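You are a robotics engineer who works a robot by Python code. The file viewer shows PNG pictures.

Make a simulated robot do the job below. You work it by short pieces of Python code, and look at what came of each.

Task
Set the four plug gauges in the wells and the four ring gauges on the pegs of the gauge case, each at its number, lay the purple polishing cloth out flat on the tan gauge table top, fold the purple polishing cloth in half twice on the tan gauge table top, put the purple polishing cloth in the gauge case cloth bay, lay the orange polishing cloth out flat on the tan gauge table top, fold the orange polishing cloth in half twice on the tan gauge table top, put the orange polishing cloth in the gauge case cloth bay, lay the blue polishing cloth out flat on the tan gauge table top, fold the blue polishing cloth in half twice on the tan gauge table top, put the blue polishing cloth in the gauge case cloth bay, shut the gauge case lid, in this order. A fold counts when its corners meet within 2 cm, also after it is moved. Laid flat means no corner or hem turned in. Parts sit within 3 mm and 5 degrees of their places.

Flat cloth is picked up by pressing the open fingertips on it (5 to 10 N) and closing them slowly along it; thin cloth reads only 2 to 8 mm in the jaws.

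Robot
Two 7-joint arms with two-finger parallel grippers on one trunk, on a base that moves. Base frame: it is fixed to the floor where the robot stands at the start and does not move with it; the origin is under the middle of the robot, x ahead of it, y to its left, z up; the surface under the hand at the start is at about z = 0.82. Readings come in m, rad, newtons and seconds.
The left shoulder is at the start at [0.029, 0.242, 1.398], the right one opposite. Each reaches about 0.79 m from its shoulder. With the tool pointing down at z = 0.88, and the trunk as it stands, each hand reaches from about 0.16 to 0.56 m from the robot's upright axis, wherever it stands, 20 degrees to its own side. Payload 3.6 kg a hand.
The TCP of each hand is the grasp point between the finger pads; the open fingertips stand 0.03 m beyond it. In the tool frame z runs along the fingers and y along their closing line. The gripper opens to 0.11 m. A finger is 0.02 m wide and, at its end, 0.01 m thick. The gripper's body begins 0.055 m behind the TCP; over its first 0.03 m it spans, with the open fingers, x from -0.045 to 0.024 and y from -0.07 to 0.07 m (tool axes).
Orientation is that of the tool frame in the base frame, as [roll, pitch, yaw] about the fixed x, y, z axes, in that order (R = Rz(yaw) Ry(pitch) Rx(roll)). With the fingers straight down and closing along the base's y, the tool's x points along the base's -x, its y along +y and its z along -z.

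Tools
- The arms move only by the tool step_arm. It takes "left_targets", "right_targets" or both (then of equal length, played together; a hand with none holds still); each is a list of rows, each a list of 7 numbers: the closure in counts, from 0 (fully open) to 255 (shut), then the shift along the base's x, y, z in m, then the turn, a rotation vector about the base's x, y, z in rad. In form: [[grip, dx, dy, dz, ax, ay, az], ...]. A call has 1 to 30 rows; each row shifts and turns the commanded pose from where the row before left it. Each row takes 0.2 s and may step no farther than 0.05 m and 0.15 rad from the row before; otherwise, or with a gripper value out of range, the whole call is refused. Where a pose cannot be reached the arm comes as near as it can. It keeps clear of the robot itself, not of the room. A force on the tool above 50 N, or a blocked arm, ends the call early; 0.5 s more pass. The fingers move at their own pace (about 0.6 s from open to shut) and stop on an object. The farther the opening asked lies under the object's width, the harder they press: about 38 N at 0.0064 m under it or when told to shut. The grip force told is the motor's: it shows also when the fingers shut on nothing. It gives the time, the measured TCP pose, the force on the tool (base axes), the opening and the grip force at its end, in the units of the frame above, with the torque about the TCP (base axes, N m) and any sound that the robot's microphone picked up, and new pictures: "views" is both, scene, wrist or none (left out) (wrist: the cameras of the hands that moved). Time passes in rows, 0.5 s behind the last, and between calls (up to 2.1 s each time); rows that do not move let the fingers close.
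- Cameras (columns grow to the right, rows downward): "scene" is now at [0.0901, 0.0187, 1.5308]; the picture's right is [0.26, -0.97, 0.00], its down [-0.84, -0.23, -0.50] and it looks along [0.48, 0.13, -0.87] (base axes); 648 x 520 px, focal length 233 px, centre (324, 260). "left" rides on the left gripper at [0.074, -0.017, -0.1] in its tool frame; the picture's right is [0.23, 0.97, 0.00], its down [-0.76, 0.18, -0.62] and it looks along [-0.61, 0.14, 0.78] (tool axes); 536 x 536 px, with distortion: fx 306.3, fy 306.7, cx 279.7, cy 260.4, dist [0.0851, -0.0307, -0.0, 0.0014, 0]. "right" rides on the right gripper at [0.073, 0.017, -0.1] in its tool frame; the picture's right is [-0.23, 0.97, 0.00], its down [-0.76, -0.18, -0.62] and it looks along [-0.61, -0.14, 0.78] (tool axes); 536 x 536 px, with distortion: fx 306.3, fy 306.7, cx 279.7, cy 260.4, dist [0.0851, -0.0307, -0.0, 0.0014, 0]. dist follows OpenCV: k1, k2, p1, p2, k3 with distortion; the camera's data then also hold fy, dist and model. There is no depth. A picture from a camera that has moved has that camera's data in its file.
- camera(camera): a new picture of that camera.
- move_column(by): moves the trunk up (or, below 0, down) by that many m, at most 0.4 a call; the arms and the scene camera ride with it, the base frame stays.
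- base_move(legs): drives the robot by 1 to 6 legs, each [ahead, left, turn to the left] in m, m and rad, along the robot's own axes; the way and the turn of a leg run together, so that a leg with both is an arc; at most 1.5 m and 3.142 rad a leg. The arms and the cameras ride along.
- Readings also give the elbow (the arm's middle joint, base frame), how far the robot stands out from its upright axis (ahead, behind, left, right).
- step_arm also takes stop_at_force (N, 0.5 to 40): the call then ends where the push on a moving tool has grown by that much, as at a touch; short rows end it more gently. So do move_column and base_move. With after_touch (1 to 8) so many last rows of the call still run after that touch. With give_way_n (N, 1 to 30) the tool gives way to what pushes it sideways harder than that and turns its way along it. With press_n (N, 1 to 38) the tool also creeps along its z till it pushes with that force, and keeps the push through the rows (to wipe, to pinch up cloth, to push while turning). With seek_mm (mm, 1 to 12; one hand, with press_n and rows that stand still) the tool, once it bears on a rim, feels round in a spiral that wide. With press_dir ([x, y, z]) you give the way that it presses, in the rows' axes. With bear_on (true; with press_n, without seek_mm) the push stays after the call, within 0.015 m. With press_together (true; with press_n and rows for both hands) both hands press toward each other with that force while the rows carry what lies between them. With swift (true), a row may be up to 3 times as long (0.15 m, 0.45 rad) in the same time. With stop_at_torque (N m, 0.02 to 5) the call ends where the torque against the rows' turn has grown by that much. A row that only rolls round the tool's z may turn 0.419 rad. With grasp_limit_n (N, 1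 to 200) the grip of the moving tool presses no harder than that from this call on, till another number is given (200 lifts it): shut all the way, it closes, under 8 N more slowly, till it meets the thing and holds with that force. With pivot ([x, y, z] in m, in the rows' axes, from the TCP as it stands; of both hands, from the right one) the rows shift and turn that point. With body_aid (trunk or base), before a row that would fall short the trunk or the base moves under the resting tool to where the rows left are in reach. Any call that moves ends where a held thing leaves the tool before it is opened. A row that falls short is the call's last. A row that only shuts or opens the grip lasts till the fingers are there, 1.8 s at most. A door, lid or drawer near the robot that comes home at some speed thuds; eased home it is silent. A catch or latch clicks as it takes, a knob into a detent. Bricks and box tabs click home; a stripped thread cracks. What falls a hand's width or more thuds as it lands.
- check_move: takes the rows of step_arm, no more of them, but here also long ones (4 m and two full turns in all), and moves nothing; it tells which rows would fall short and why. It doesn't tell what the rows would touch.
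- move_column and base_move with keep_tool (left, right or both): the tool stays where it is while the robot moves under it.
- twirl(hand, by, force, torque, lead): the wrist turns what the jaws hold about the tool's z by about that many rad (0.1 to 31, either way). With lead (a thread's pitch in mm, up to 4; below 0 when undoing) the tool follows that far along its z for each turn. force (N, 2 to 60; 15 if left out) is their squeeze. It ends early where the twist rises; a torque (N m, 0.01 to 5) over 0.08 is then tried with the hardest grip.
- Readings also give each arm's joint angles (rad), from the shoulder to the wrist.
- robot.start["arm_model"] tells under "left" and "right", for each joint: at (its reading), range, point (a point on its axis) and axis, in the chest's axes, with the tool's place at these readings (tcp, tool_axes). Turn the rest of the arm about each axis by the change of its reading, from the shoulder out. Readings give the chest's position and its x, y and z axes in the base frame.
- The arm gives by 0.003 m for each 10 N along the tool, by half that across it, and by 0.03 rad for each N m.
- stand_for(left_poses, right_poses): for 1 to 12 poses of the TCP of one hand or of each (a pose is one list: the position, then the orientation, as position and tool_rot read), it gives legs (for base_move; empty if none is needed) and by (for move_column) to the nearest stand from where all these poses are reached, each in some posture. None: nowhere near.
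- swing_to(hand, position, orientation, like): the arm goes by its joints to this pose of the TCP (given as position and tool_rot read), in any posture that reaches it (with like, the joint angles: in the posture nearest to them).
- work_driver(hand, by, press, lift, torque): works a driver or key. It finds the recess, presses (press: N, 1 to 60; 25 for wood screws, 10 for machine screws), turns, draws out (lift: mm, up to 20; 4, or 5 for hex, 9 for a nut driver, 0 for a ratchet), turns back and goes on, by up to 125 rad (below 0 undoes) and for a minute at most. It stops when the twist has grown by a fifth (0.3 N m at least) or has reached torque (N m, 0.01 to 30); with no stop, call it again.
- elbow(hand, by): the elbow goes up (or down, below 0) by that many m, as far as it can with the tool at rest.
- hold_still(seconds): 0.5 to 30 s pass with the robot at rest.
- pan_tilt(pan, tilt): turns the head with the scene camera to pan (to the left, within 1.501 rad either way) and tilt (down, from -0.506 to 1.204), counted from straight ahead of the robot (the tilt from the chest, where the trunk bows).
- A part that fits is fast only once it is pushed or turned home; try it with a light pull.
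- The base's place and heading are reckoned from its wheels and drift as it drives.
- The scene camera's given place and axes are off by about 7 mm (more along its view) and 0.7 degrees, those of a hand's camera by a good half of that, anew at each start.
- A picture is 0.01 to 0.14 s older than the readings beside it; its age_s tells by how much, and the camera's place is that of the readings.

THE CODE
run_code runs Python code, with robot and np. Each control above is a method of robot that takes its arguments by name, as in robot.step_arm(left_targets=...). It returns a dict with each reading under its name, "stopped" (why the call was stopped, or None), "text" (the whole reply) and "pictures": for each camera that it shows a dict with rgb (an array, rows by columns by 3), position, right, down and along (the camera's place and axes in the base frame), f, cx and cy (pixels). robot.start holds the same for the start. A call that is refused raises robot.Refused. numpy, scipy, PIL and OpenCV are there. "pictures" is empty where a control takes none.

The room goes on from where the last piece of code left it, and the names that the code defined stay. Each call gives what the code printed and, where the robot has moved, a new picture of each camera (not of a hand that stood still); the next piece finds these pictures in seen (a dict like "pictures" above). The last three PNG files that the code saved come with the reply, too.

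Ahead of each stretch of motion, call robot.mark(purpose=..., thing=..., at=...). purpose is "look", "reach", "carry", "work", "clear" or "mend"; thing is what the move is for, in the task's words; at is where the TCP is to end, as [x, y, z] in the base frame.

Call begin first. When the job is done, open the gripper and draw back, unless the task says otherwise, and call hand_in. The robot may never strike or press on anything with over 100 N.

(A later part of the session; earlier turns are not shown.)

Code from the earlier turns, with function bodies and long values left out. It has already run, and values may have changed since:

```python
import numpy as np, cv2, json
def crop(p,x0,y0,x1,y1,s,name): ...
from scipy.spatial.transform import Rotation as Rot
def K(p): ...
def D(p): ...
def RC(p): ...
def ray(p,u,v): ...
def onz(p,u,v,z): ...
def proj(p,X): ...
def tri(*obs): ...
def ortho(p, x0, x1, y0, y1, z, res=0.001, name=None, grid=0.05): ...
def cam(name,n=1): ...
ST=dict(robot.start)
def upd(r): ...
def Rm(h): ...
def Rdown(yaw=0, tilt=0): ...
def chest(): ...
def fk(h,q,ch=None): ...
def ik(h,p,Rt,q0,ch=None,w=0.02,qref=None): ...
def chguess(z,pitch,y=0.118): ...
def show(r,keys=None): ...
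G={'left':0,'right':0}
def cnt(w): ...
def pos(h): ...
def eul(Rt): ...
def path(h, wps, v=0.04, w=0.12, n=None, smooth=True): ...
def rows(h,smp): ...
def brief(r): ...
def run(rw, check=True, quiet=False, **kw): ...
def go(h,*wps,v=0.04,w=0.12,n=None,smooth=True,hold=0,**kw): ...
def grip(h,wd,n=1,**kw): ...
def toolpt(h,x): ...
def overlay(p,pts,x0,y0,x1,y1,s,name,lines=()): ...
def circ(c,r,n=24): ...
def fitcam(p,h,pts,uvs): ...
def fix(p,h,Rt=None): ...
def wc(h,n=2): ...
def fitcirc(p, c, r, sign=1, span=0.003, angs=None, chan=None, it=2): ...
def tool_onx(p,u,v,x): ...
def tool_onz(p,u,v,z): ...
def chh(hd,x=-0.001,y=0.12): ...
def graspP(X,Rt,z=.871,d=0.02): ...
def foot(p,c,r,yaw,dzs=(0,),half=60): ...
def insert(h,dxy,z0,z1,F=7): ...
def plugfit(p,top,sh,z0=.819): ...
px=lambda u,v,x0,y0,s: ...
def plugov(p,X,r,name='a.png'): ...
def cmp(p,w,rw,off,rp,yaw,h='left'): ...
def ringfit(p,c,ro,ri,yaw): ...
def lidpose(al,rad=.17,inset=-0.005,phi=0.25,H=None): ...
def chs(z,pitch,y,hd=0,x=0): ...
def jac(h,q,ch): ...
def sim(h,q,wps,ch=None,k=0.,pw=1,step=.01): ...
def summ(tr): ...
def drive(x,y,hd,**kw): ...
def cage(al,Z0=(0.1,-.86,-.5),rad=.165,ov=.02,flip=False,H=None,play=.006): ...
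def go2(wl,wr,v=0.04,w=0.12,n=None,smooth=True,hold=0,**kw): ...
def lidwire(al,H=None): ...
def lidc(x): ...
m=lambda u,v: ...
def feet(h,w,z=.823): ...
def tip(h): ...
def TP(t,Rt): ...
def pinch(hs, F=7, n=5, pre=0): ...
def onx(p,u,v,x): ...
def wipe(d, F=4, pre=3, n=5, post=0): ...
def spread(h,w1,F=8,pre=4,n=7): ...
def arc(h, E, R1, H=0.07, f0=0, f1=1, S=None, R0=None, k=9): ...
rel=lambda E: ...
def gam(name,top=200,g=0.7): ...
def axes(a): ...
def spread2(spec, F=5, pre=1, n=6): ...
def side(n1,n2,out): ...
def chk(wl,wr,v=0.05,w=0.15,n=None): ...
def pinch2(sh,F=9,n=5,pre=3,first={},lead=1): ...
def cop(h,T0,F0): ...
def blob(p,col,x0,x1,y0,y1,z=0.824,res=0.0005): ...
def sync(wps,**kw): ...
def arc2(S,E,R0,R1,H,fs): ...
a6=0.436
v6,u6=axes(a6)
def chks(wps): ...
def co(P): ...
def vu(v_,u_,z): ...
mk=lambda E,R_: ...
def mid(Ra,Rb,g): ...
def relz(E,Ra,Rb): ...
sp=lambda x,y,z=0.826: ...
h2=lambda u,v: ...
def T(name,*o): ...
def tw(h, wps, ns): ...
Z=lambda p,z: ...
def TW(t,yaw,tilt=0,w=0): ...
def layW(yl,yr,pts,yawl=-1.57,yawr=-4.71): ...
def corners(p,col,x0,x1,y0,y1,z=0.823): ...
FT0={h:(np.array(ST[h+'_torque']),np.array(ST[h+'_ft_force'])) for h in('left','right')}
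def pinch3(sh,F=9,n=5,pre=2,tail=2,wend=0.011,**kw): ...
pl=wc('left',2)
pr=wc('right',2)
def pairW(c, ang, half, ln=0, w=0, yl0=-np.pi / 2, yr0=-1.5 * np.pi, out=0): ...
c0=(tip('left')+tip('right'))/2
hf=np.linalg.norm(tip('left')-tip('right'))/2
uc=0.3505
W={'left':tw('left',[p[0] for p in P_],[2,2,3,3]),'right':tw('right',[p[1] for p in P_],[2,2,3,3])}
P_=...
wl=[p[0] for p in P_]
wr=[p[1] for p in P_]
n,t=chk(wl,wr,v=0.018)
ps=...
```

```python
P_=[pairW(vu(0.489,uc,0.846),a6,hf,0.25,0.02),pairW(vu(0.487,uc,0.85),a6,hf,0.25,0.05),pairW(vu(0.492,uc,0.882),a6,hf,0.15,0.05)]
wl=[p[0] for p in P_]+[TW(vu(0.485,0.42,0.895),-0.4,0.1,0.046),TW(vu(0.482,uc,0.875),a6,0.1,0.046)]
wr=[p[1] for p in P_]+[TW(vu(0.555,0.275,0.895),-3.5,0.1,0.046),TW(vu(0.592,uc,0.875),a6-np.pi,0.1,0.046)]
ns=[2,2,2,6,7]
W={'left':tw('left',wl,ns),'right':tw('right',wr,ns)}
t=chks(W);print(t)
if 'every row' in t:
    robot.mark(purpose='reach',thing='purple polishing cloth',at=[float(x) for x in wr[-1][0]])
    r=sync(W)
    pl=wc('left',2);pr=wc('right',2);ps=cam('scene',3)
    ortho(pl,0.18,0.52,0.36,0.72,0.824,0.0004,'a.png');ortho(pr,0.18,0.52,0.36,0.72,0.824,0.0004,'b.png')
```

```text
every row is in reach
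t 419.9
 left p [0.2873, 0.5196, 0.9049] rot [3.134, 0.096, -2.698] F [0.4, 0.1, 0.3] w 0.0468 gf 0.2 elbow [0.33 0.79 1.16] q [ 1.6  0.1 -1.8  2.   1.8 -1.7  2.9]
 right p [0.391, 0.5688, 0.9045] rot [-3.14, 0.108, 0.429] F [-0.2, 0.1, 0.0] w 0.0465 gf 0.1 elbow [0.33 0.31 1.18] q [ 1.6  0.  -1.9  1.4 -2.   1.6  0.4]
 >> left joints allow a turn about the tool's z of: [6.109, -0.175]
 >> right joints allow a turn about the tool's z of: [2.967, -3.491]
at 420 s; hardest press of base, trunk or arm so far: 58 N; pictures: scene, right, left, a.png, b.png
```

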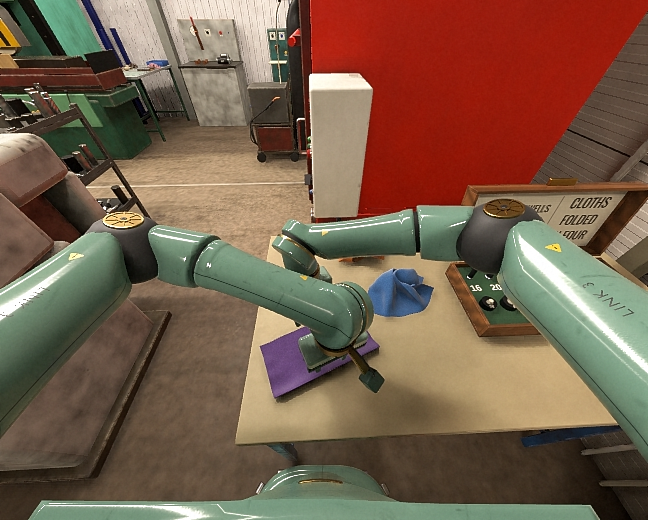

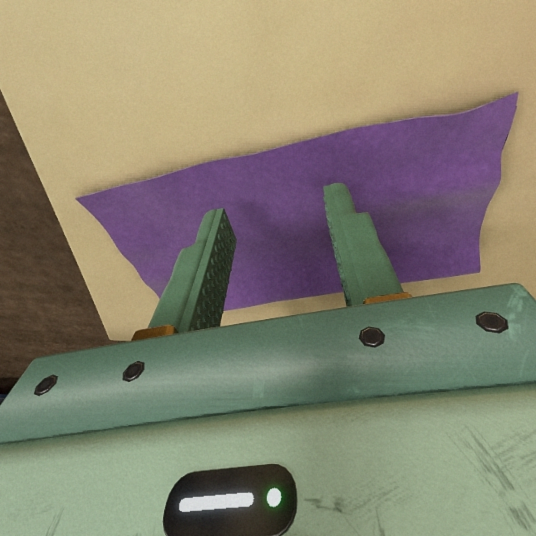

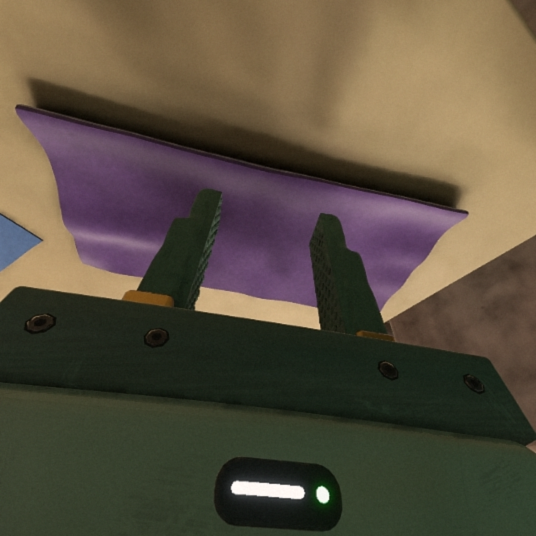

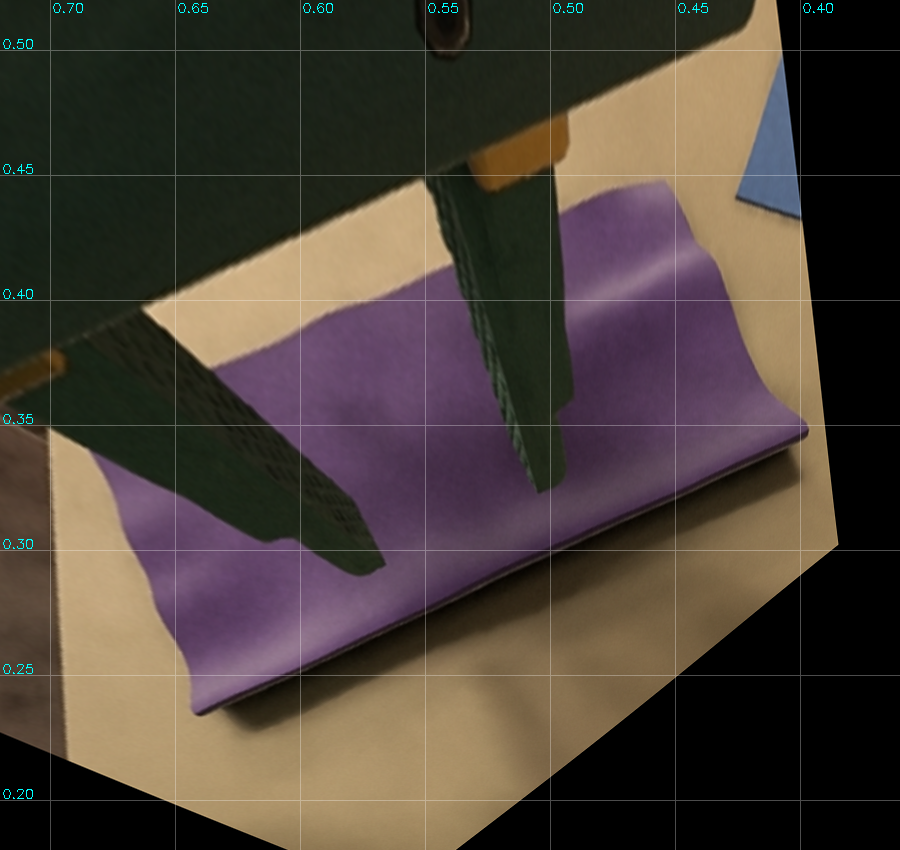

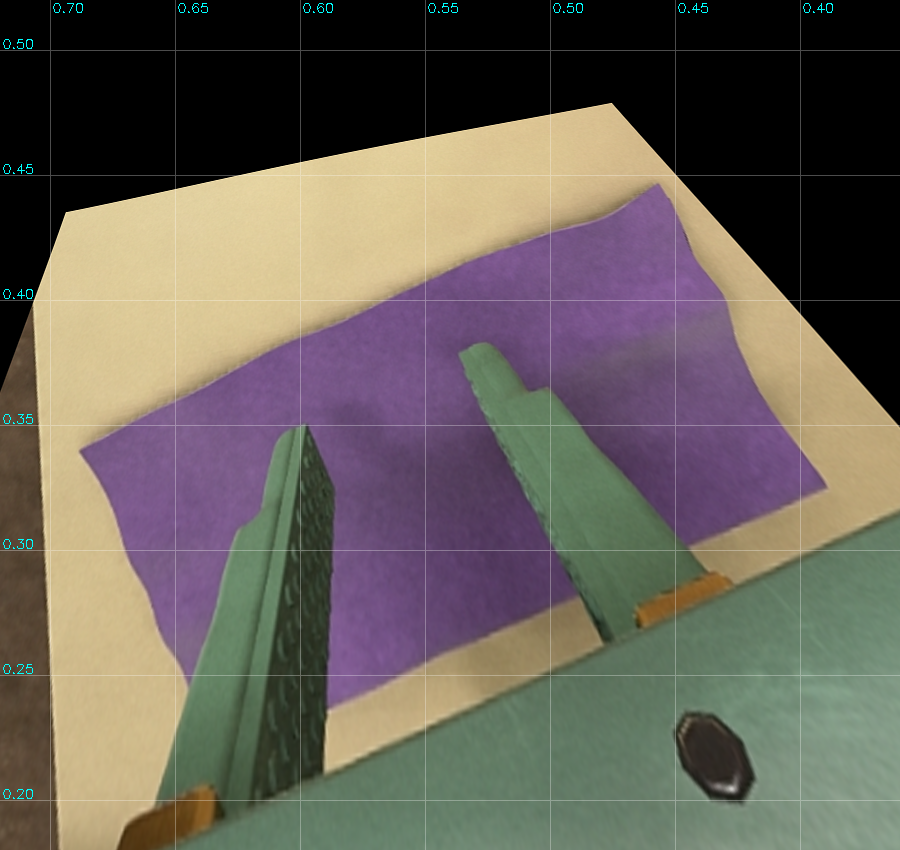

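```python
def op(u,v,x1=0.52,y1=0.72,res=0.0004,z=0.824): return np.array([x1-v*res,y1-u*res,z])
def uvo(p,*a,**k): return proj(p,op(*a,**k))[0]
NR=T('NR',(pl,*uvo(pl,808,432)),(pr,*uvo(pr,827,487)))
FR=T('FR',(pl,*uvo(pl,665,181)),(pr,*uvo(pr,659,183)))
print('FL',co(op(79,451)),'FR',co(op(659,183)))
o,d=ray(pl,*uvo(pl,195,715));NL=o+d*(NR[2]-o[2])/d[2];print('NL',NL,co(NL))
NL2=T('NL scene',(pl,*uvo(pl,195,715)),(ps,275,398.5))
for uv in[(300,338),(400,297),(350,318)]: print(co(op(*uv)))
crop(pr,40,70,536,330,2.3,'r.png');gam('r.png',200,0.7)
crop(pl,0,60,496,330,2.3,'l.png');gam('l.png',160,0.7)
```

```text
NR [0.3364 0.4032 0.8371] [0.4752 0.2234] [0.0008, 0.0008]
FR [0.447  0.4548 0.8236] [0.5973 0.2235] [0.0011, 0.0011]
FL [0.5986 0.4806] FR [0.5977 0.225 ]
NL [0.2325 0.629  0.8371] [0.4763 0.472 ]
NL scene [0.2331 0.633  0.8332] [0.4786 0.4753] [0.0002, 0.0002]
[0.6022 0.3814]
[0.6002 0.3382]
[0.601  0.3599]
at 420 s; hardest press of base, trunk or arm so far: 58 N; pictures: r.png, l.png
```

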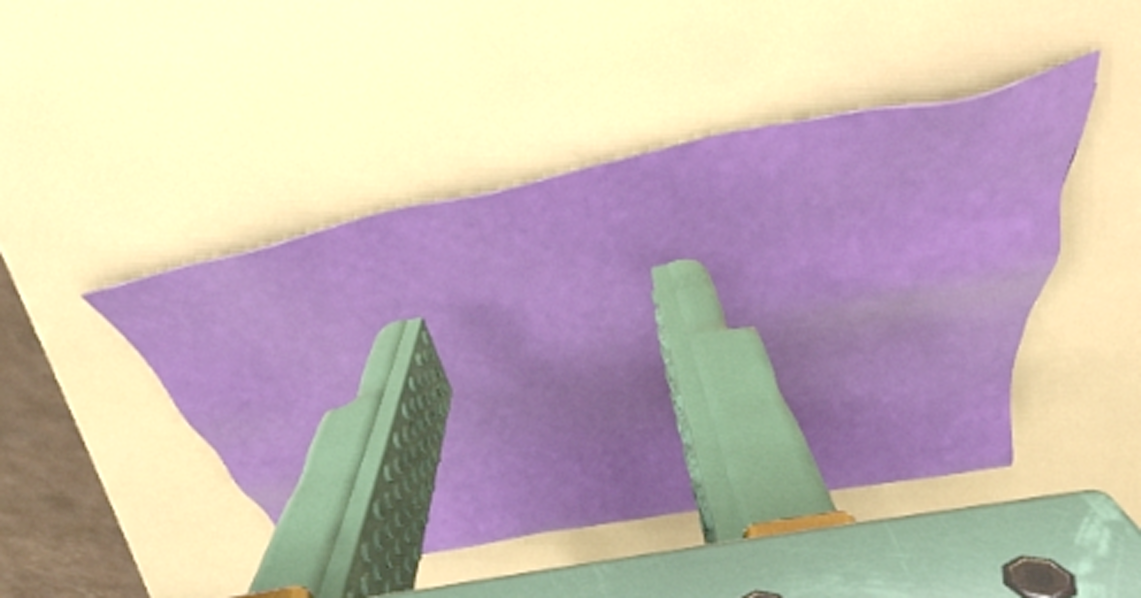

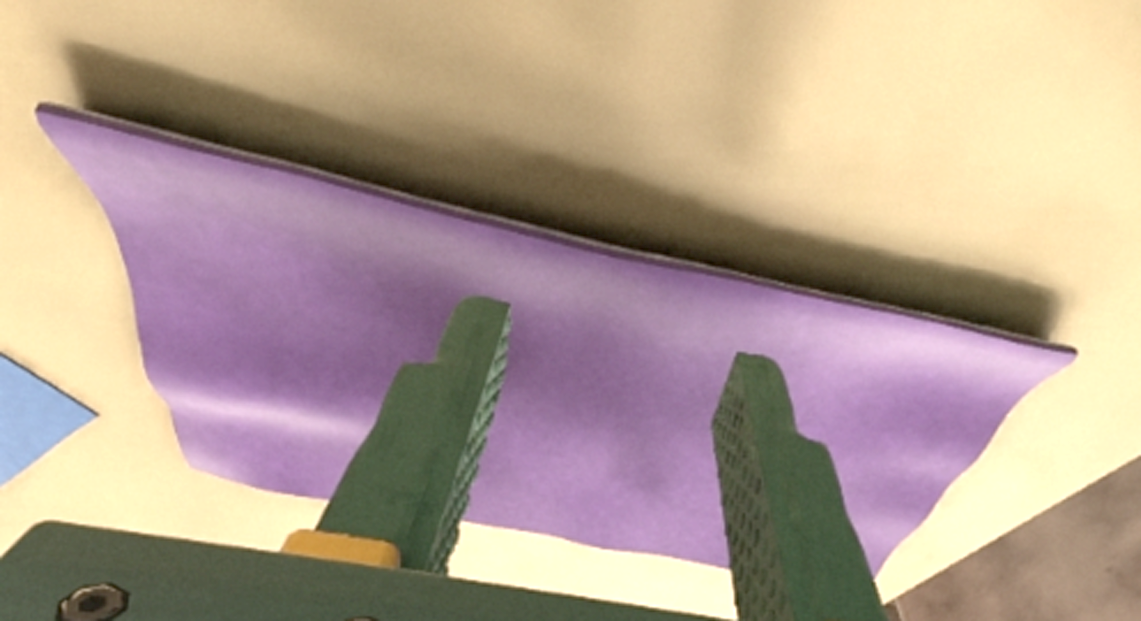

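```python
RN=Rdown(a6-0.02,0.04);RF=Rdown(a6-0.02-np.pi,0.04)
cN=vu(0.4845,0.3485,0.828);cF=vu(0.587,0.3515,0.84)
wl=[(TP(cN+[0,0,0.02],RN),RN,0.05),(TP(cN,RN),RN,0.05)];wr=[(TP(cF+[0,0,0.015],RF),RF,0.05),(TP(cF,RF),RF,0.05)]
n,t=chk(wl,wr,v=0.02);print(n,t)
if 'every row' in t:
    robot.mark(purpose='work',thing='purple polishing cloth',at=[float(x) for x in wl[-1][0]])
    r=go2(wl,wr,v=0.02,quiet=True)
    FT0={h:(np.array(ST[h+'_torque']),np.array(ST[h+'_ft_force'])) for h in('left','right')}
    r=pinch3({'left':np.zeros(2)},F=9,n=5,pre=3)
    print(cop('left',*FT0['left']),co(tip('left')),tip('left'))
    pl=wc('left',2);pr=wc('right',2)
    crop(pr,0,70,536,330,2.1,'r.png');gam('r.png',200,0.7)
    crop(pl,0,60,536,330,2.1,'l.png');gam('l.png',160,0.7)
```

```text
4 every row is in reach
t 424.4
 left p [0.2903, 0.5196, 0.853] rot [-3.137, 0.044, -2.73] F [-0.6, -0.2, 9.5] w 0.0039 gf 38.2 elbow [0.32 0.8  1.11] q [ 1.4  0.2 -1.8  1.9  1.7 -1.7  2.7]
 right p [0.3847, 0.5672, 0.8706] rot [-3.14, 0.038, 0.423] F [0.1, -0.3, 0.0] w 0.0497 gf 0.1 elbow [0.32 0.3  1.16] q [ 1.6  0.  -1.9  1.4 -2.1  1.5  0.6]
 >> left joints allow a turn about the tool's z of: [5.585, -0.349]
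(array([-0.0128, -0.0008]), array([ 0.8, -0.1, -9.2])) [0.4839 0.3482] [0.2916 0.52   0.823 ]
at 424 s; hardest press of base, trunk or arm so far: 58 N; pictures: scene, right, left, r.png, l.png
```

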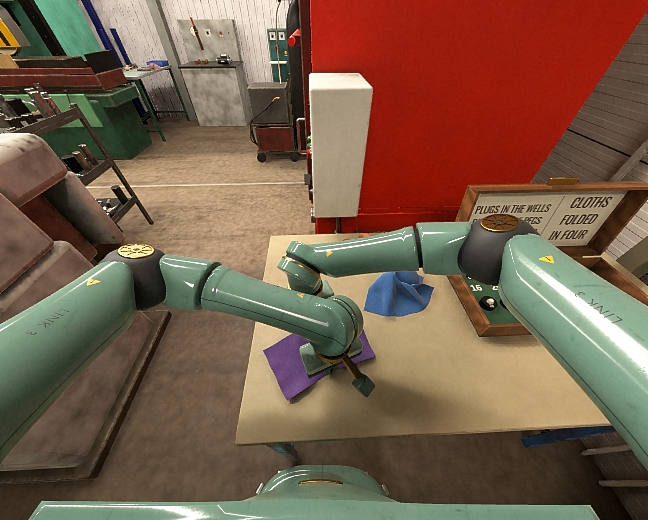

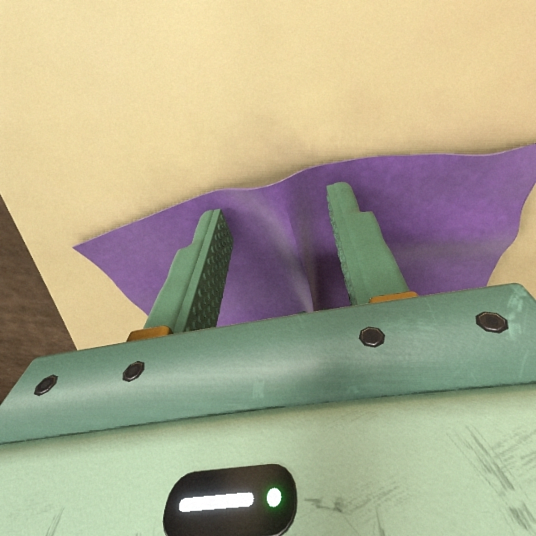

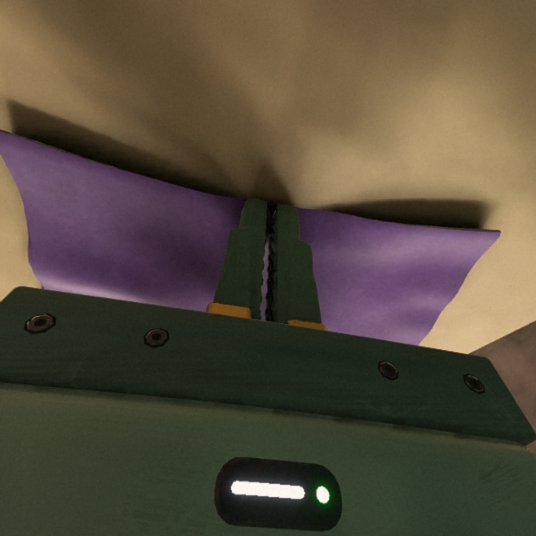

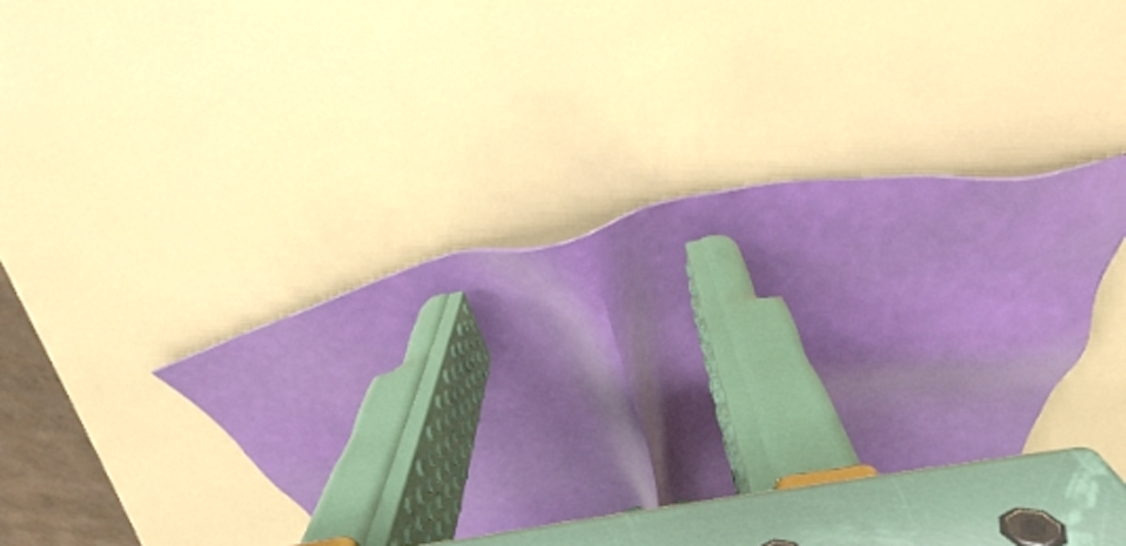

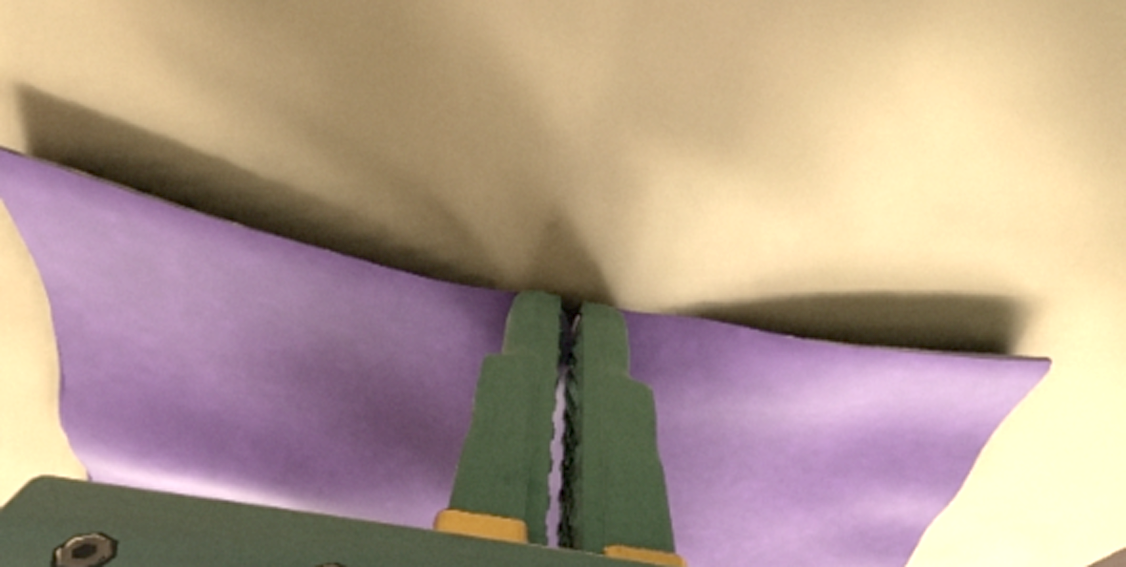

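```python
q=lambda u,v:px(u,v,0,70,2.1)
for nm,uv,z in[('FL',(153,372),.825),('foot L',(440,257),.824),('crest',(550,246),.832),('crest2',(550,246),.838),('foot R',(660,205),.824),('hem',(780,183),.824),('hemR',(1020,180),.824),('edge',(1125,156),.824)]:
    print(nm,co(onz(pr,*q(*uv),z)))
print(co(tip('right')))
overlay(pr,[vu(v_,0.3515,0.834) for v_ in(.6,.58,.56)],130,100,400,330,4,'r.png',lines=feet('right',0.05,0.824));gam('r.png',200,0.7)
q=lambda u,v:px(u,v,0,60,2.1)
print('NL',co(onz(pl,*q(1050,360),.837)))
```

```text
FL [0.5855 0.4743]
foot L [0.5994 0.3862]
crest [0.5996 0.3578]
crest2 [0.6025 0.3567]
foot R [0.5994 0.3316]
hem [0.5976 0.3047]
hemR [0.5845 0.254 ]
edge [0.5843 0.2338]
[0.5871 0.3517]
NL [0.4598 0.4462]
at 424 s; hardest press of base, trunk or arm so far: 58 N; pictures: r.png
```

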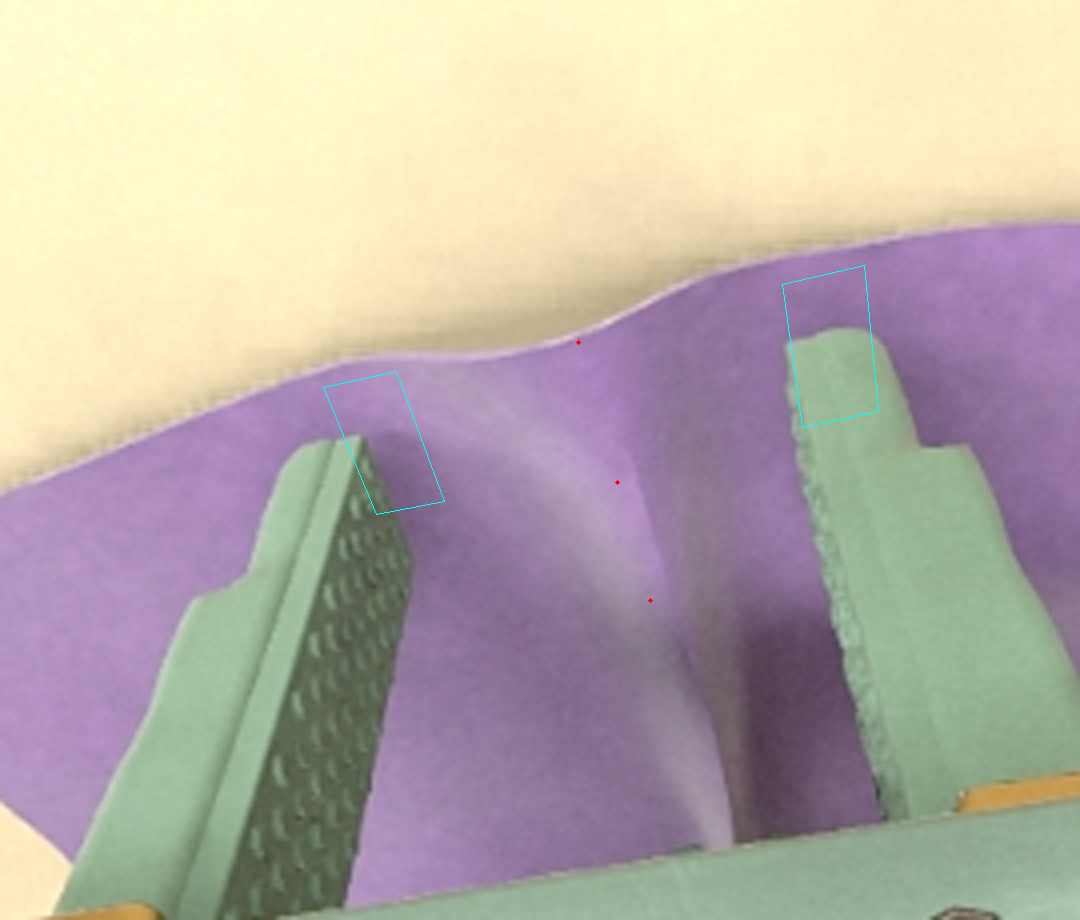

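```python
cF=vu(0.5855,0.352,0.827)
robot.mark(purpose='work',thing='purple polishing cloth',at=[float(x) for x in TP(cF,RF)])
r=go('right',(TP(cF,RF),RF,0.05),n=2,quiet=True)
r=pinch3({'right':np.zeros(2)},F=9,n=6,pre=3)
print(cop('right',*FT0['right']),co(tip('right')),tip('right'))
pl=wc('left',2);pr=wc('right',2)
crop(pr,0,70,536,330,2.1,'r.png');gam('r.png',200,0.7)
crop(pr,215,150,335,240,8,'r2.png');gam('r2.png',200,0.7)
```

```text
t 429.2
 left p [0.2903, 0.5196, 0.853] rot [-3.136, 0.045, -2.73] F [0.4, 0.0, 8.5] w 0.0039 gf 38.1 elbow [0.32 0.8  1.11] q [ 1.4  0.2 -1.8  1.9  1.7 -1.7  2.7]
 right p [0.383, 0.5669, 0.8557] rot [-3.14, 0.035, 0.412] F [-0.1, -1.1, 6.8] w 0.0049 gf 15.7 elbow [0.32 0.31 1.15] q [ 1.5  0.  -1.9  1.4 -2.1  1.5  0.6]
 >> right joints allow a turn about the tool's z of: [2.793, -3.665]
(array([0.0019, 0.0067]), array([-1. ,  0.8, -6.5])) [0.5855 0.3522] [0.382  0.5665 0.8257]
at 429 s; hardest press of base, trunk or arm so far: 58 N; pictures: scene, right, r.png, r2.png
```

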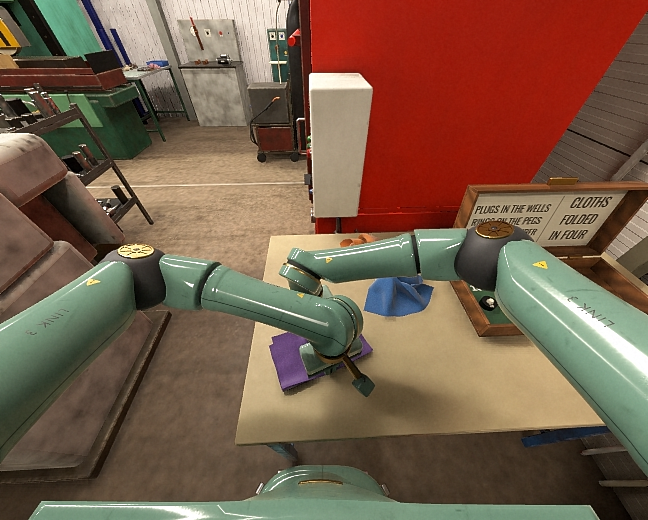

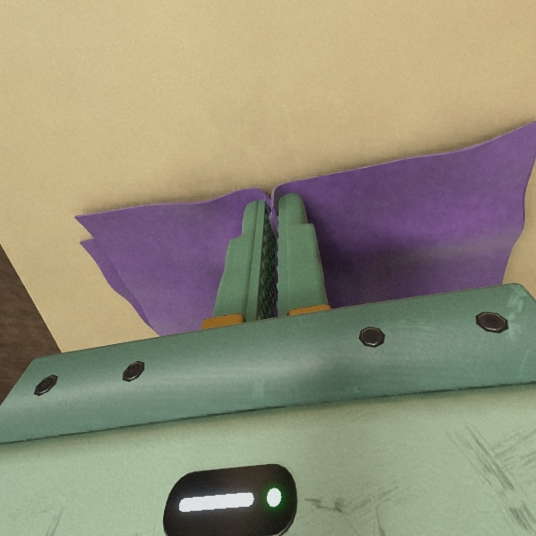

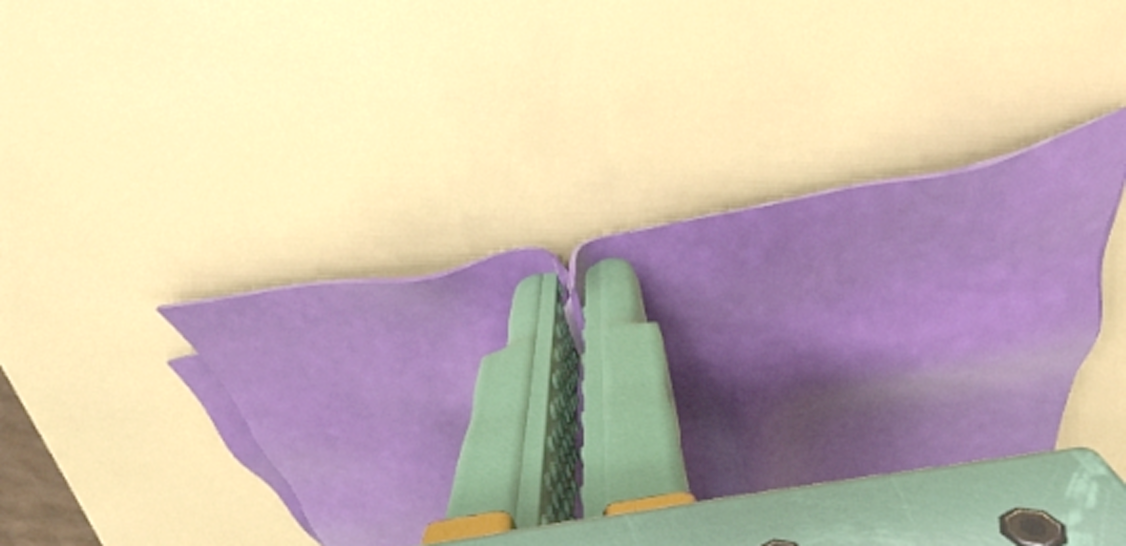

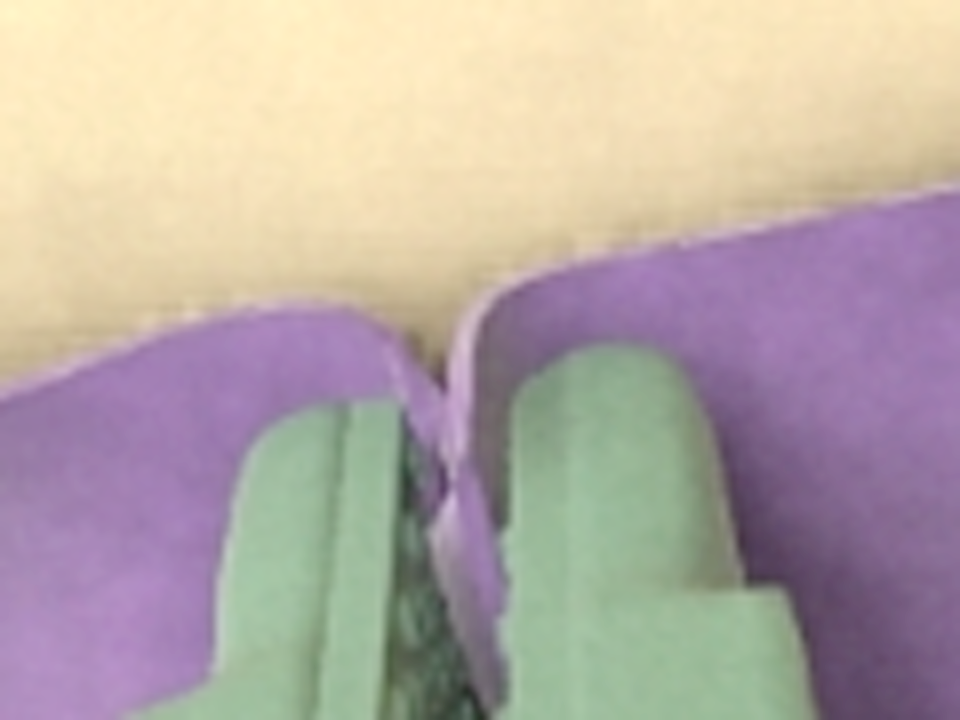

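```python
q=lambda u,v:px(u,v,0,70,2.1)
for nm,uv,z in[('FL top',(157,308),.824),('FL top',(157,308),.828),('FL bot',(167,361),.822),('FR top',(1128,105),.824),('hem mid',(600,238),.824),('hem mid',(530,248),.824)]:
    print(nm,co(onz(pr,*q(*uv),z)))
crop(pl,0,60,536,330,2.1,'l.png');gam('l.png',160,0.7)
ps=cam('scene',4);crop(ps,255,310,385,405,8,'s.png');gam('s.png',200,0.7)
```

```text
FL top [0.6083 0.4483]
FL top [0.61   0.4447]
FL bot [0.5937 0.4579]
FR top [0.6002 0.2464]
hem mid [0.6004 0.3459]
hem mid [0.602  0.3613]
at 429 s; hardest press of base, trunk or arm so far: 58 N; pictures: l.png, s.png
```

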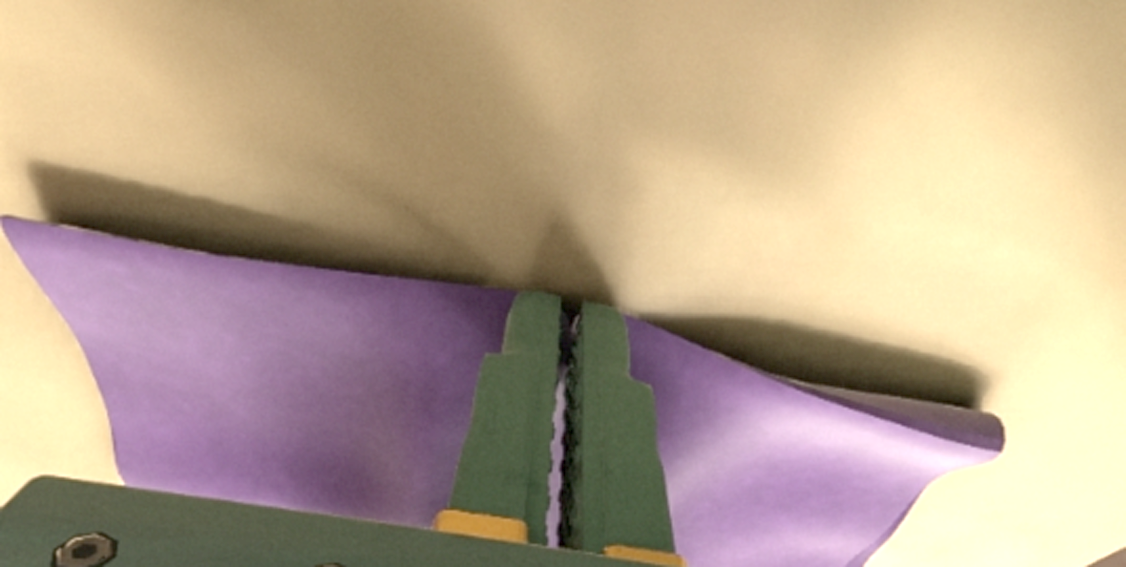

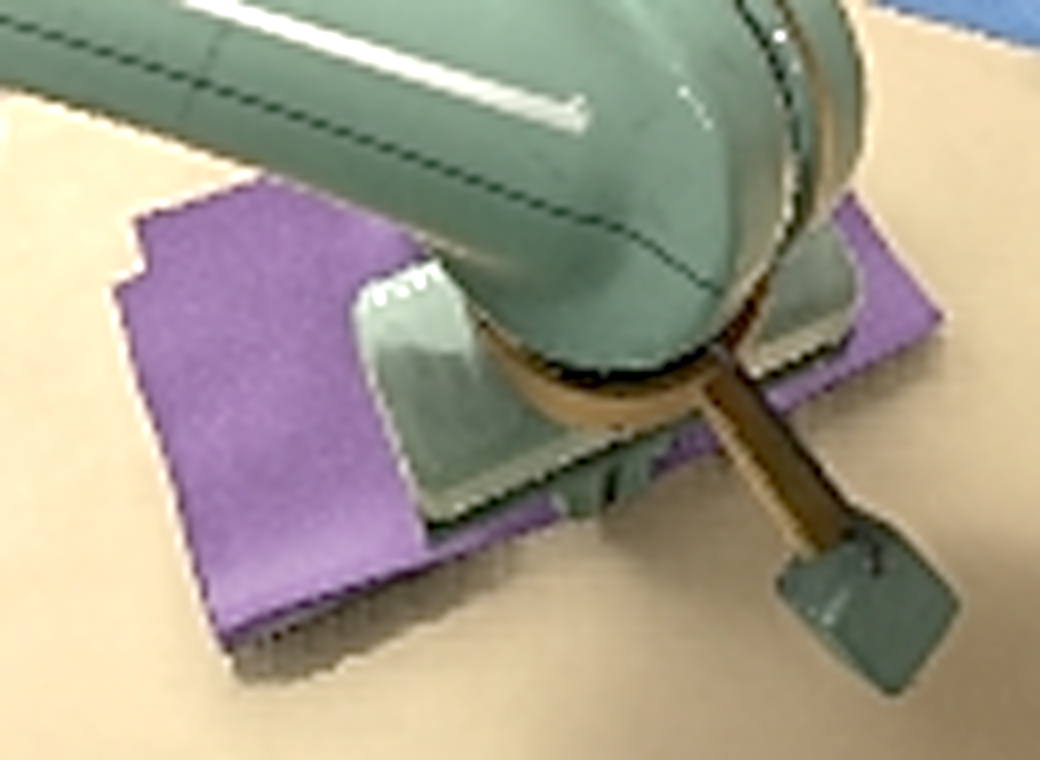

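```python
tN=tip('left');tF=tip('right');vN=co(tN)[0];vF=co(tF)[0];du=co(tF)[1]-co(tN)[1]
def spW(u_,z,ln=0,w=0):
    # ln>0: hands lean toward -u
    L=Rot.from_rotvec(v6*ln);A=L*RN;B=L*RF
    return (TP(vu(vN,u_,z),A),A,w),(TP(vu(vF,u_+du,z),B),B,w)
up=[spW(0.35,0.87),spW(0.36,0.925),spW(0.385,0.948),spW(0.402,0.946)]
dn=[spW(0.392,0.926,0.03),spW(0.372,0.903,0.1),spW(0.335,0.868,0.2),spW(0.308,0.85,0.25),spW(0.292,0.844,0.25)]
print(dn[-1][0][1].apply([0,0,1])@u6)
ns=[2,2,2,1,1,2,3,2,2]
W={'left':tw('left',[p[0] for p in up+dn],ns),'right':tw('right',[p[1] for p in up+dn],ns)}
t=chks(W);print(t)
if 'every row' in t:
    robot.mark(purpose='work',thing='purple polishing cloth',at=[float(x) for x in up[-1][1][0]])
    r=sync({h:x[:7] for h,x in W.items()})
    pl=wc('left',2);pr=wc('right',2)
    crop(pr,170,40,370,240,2.7,'a.png');crop(pl,170,40,370,240,2.7,'b.png');side('a.png','b.png','ab.png');gam('ab.png',180,0.7)
```

```text
0.24643119088339732
left hand would fall short: row 16 (row 16: the arm would meet the other arm; short by 0.003 m and 0.0 rad; the last pose is in reach with the trunk m
at 429 s; hardest press of base, trunk or arm so far: 58 N; pictures: scene
```

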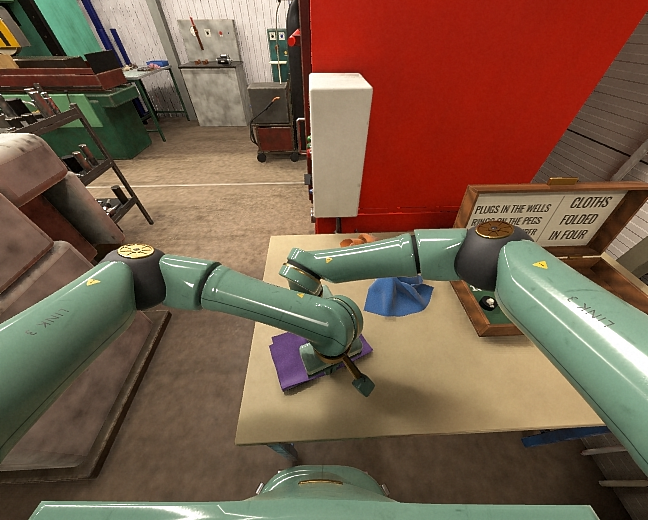

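```python
def spW(u_,z,ln=0,w=0,o=0):
    L=Rot.from_rotvec(v6*ln);A=L*Rdown(a6-0.02,0.04+o*0.5);B=L*Rdown(a6-0.02-np.pi,0.04+o)
    return (TP(vu(vN,u_,z),A),A,w),(TP(vu(vF,u_+du,z),B),B,w)
up=[spW(0.35,0.87),spW(0.362,0.925),spW(0.39,0.948),spW(0.41,0.946)]
dn=[spW(0.40,0.926,0.03),spW(0.38,0.903,0.1,0,.01),spW(0.343,0.868,0.2,0,.03),spW(0.316,0.85,0.25,0,.05),spW(0.30,0.844,0.25,0,.05)]
rl=[spW(0.297,0.846,0.25,0.02,.05),spW(0.295,0.85,0.25,0.05,.05),spW(0.298,0.885,0.15,0.05,.05)]
ns=[2,2,2,1,1,2,3,2,2,2,2,2]
W={'left':tw('left',[p[0] for p in up+dn+rl],ns),'right':tw('right',[p[1] for p in up+dn+rl],ns)}
t=chks(W);print(t)
if 'every row' in t:
    robot.mark(purpose='work',thing='purple polishing cloth',at=[float(x) for x in up[-1][1][0]])
    r=sync({h:x[:7] for h,x in W.items()})
    pl=wc('left',2);pr=wc('right',2)
    crop(pr,170,40,370,240,2.7,'a.png');crop(pl,170,40,370,240,2.7,'b.png');side('a.png','b.png','ab.png');gam('ab.png',180,0.7)
```

```text
every row is in reach
t 431.1
 left p [0.2645, 0.5764, 0.9731] rot [-3.14, 0.037, -2.728] F [0.4, 0.9, -0.1] w 0.0039 gf 37.7 elbow [0.32 0.85 1.21] q [ 1.7  0.3 -1.7  2.2  2.  -1.8  2.9]
 right p [0.358, 0.6235, 0.9731] rot [3.14, 0.042, 0.415] F [-0.3, -0.5, 0.3] w 0.0044 gf 38.3 elbow [0.32 0.35 1.22] q [ 1.7 -0.1 -1.8  1.5 -2.   1.7  0.6]
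 >> left joints allow a turn about the tool's z of: [6.283, 0.0]
 >> right joints allow a turn about the tool's z of: [1.222, -3.665]
at 432 s; hardest press of base, trunk or arm so far: 58 N; pictures: scene, right, left, ab.png
```

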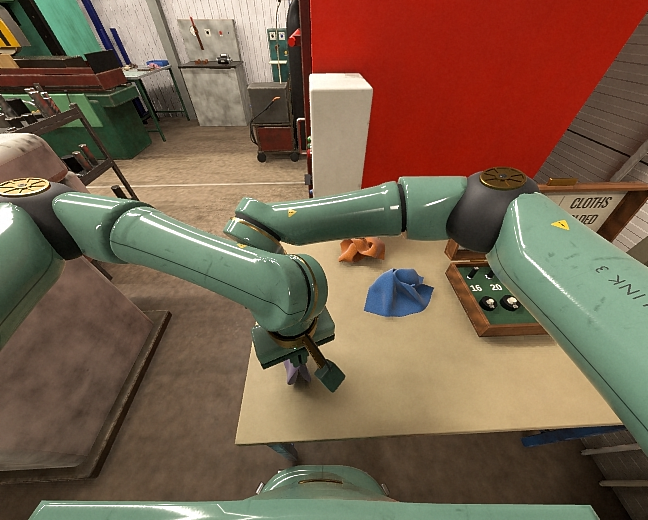

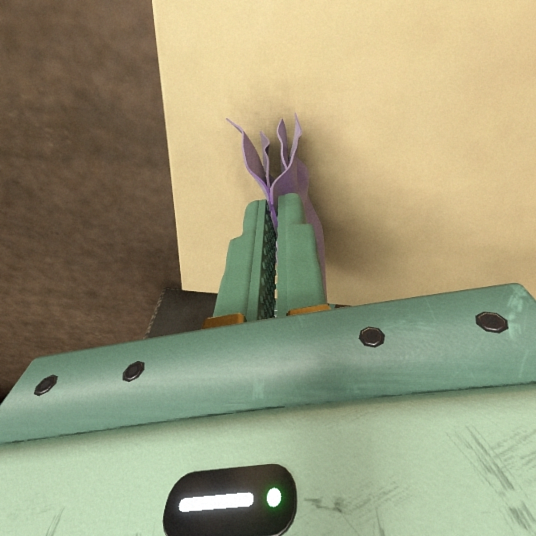

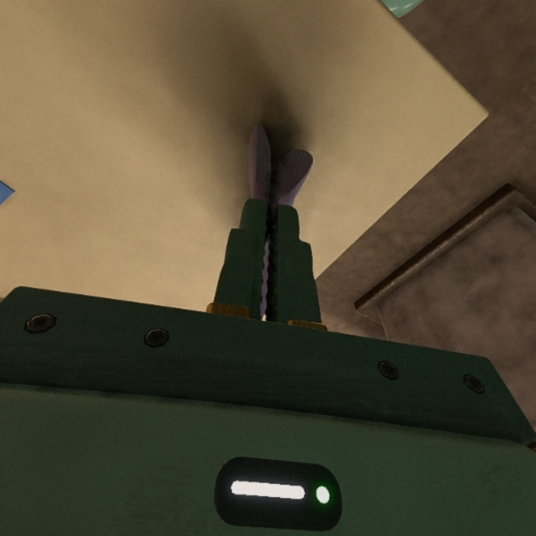

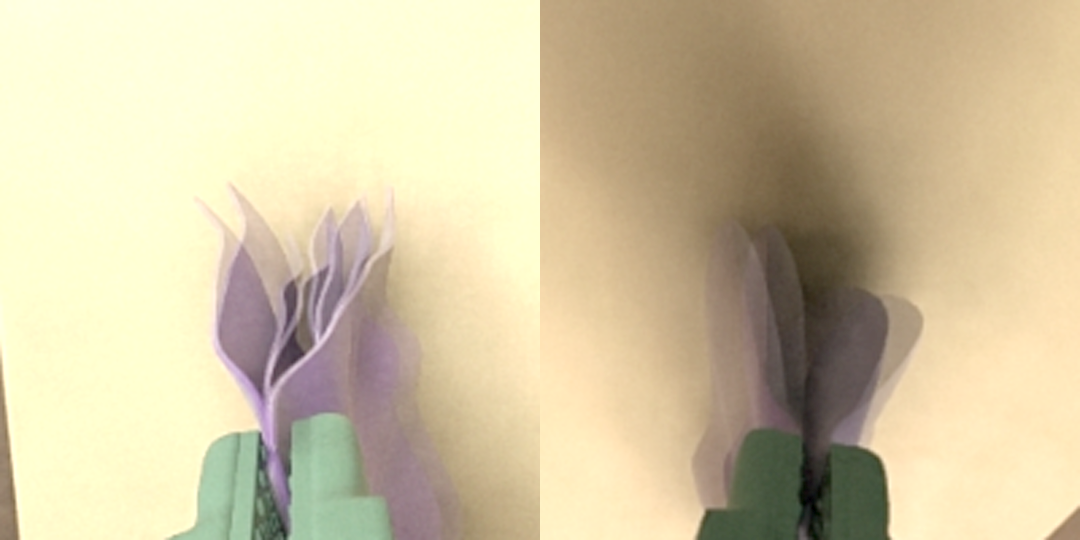

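```python
robot.mark(purpose='work',thing='purple polishing cloth',at=[float(x) for x in dn[-1][1][0]])
r=sync({h:x[7:17] for h,x in W.items()})
pl=wc('left',2);pr=wc('right',2)
crop(pr,30,90,330,300,3.5,'r.png');gam('r.png',200,0.7)
crop(pl,220,100,520,310,3.5,'l.png');gam('l.png',150,0.7)
```

```text
t 434.2
 left p [0.3134, 0.4688, 0.8728] rot [2.89, 0.056, -2.742] F [0.5, 0.3, -0.3] w 0.0039 gf 37.6 elbow [0.31 0.7  1.14] q [ 1.5 -0.2 -1.9  1.4  2.1 -1.9  2.6]
 right p [0.4079, 0.5161, 0.8725] rot [-2.896, 0.087, 0.442] F [-0.4, -0.1, 0.0] w 0.0044 gf 37.4 elbow [0.32 0.24 1.14] q [ 1.5  0.3 -1.8  1.4 -1.9  1.4  0.3]
 >> left joints allow a turn about the tool's z of: [5.934, -0.698]
 >> right joints allow a turn about the tool's z of: [2.618, -3.316]
at 434 s; hardest press of base, trunk or arm so far: 58 N; pictures: scene, right, left, r.png, l.png
```

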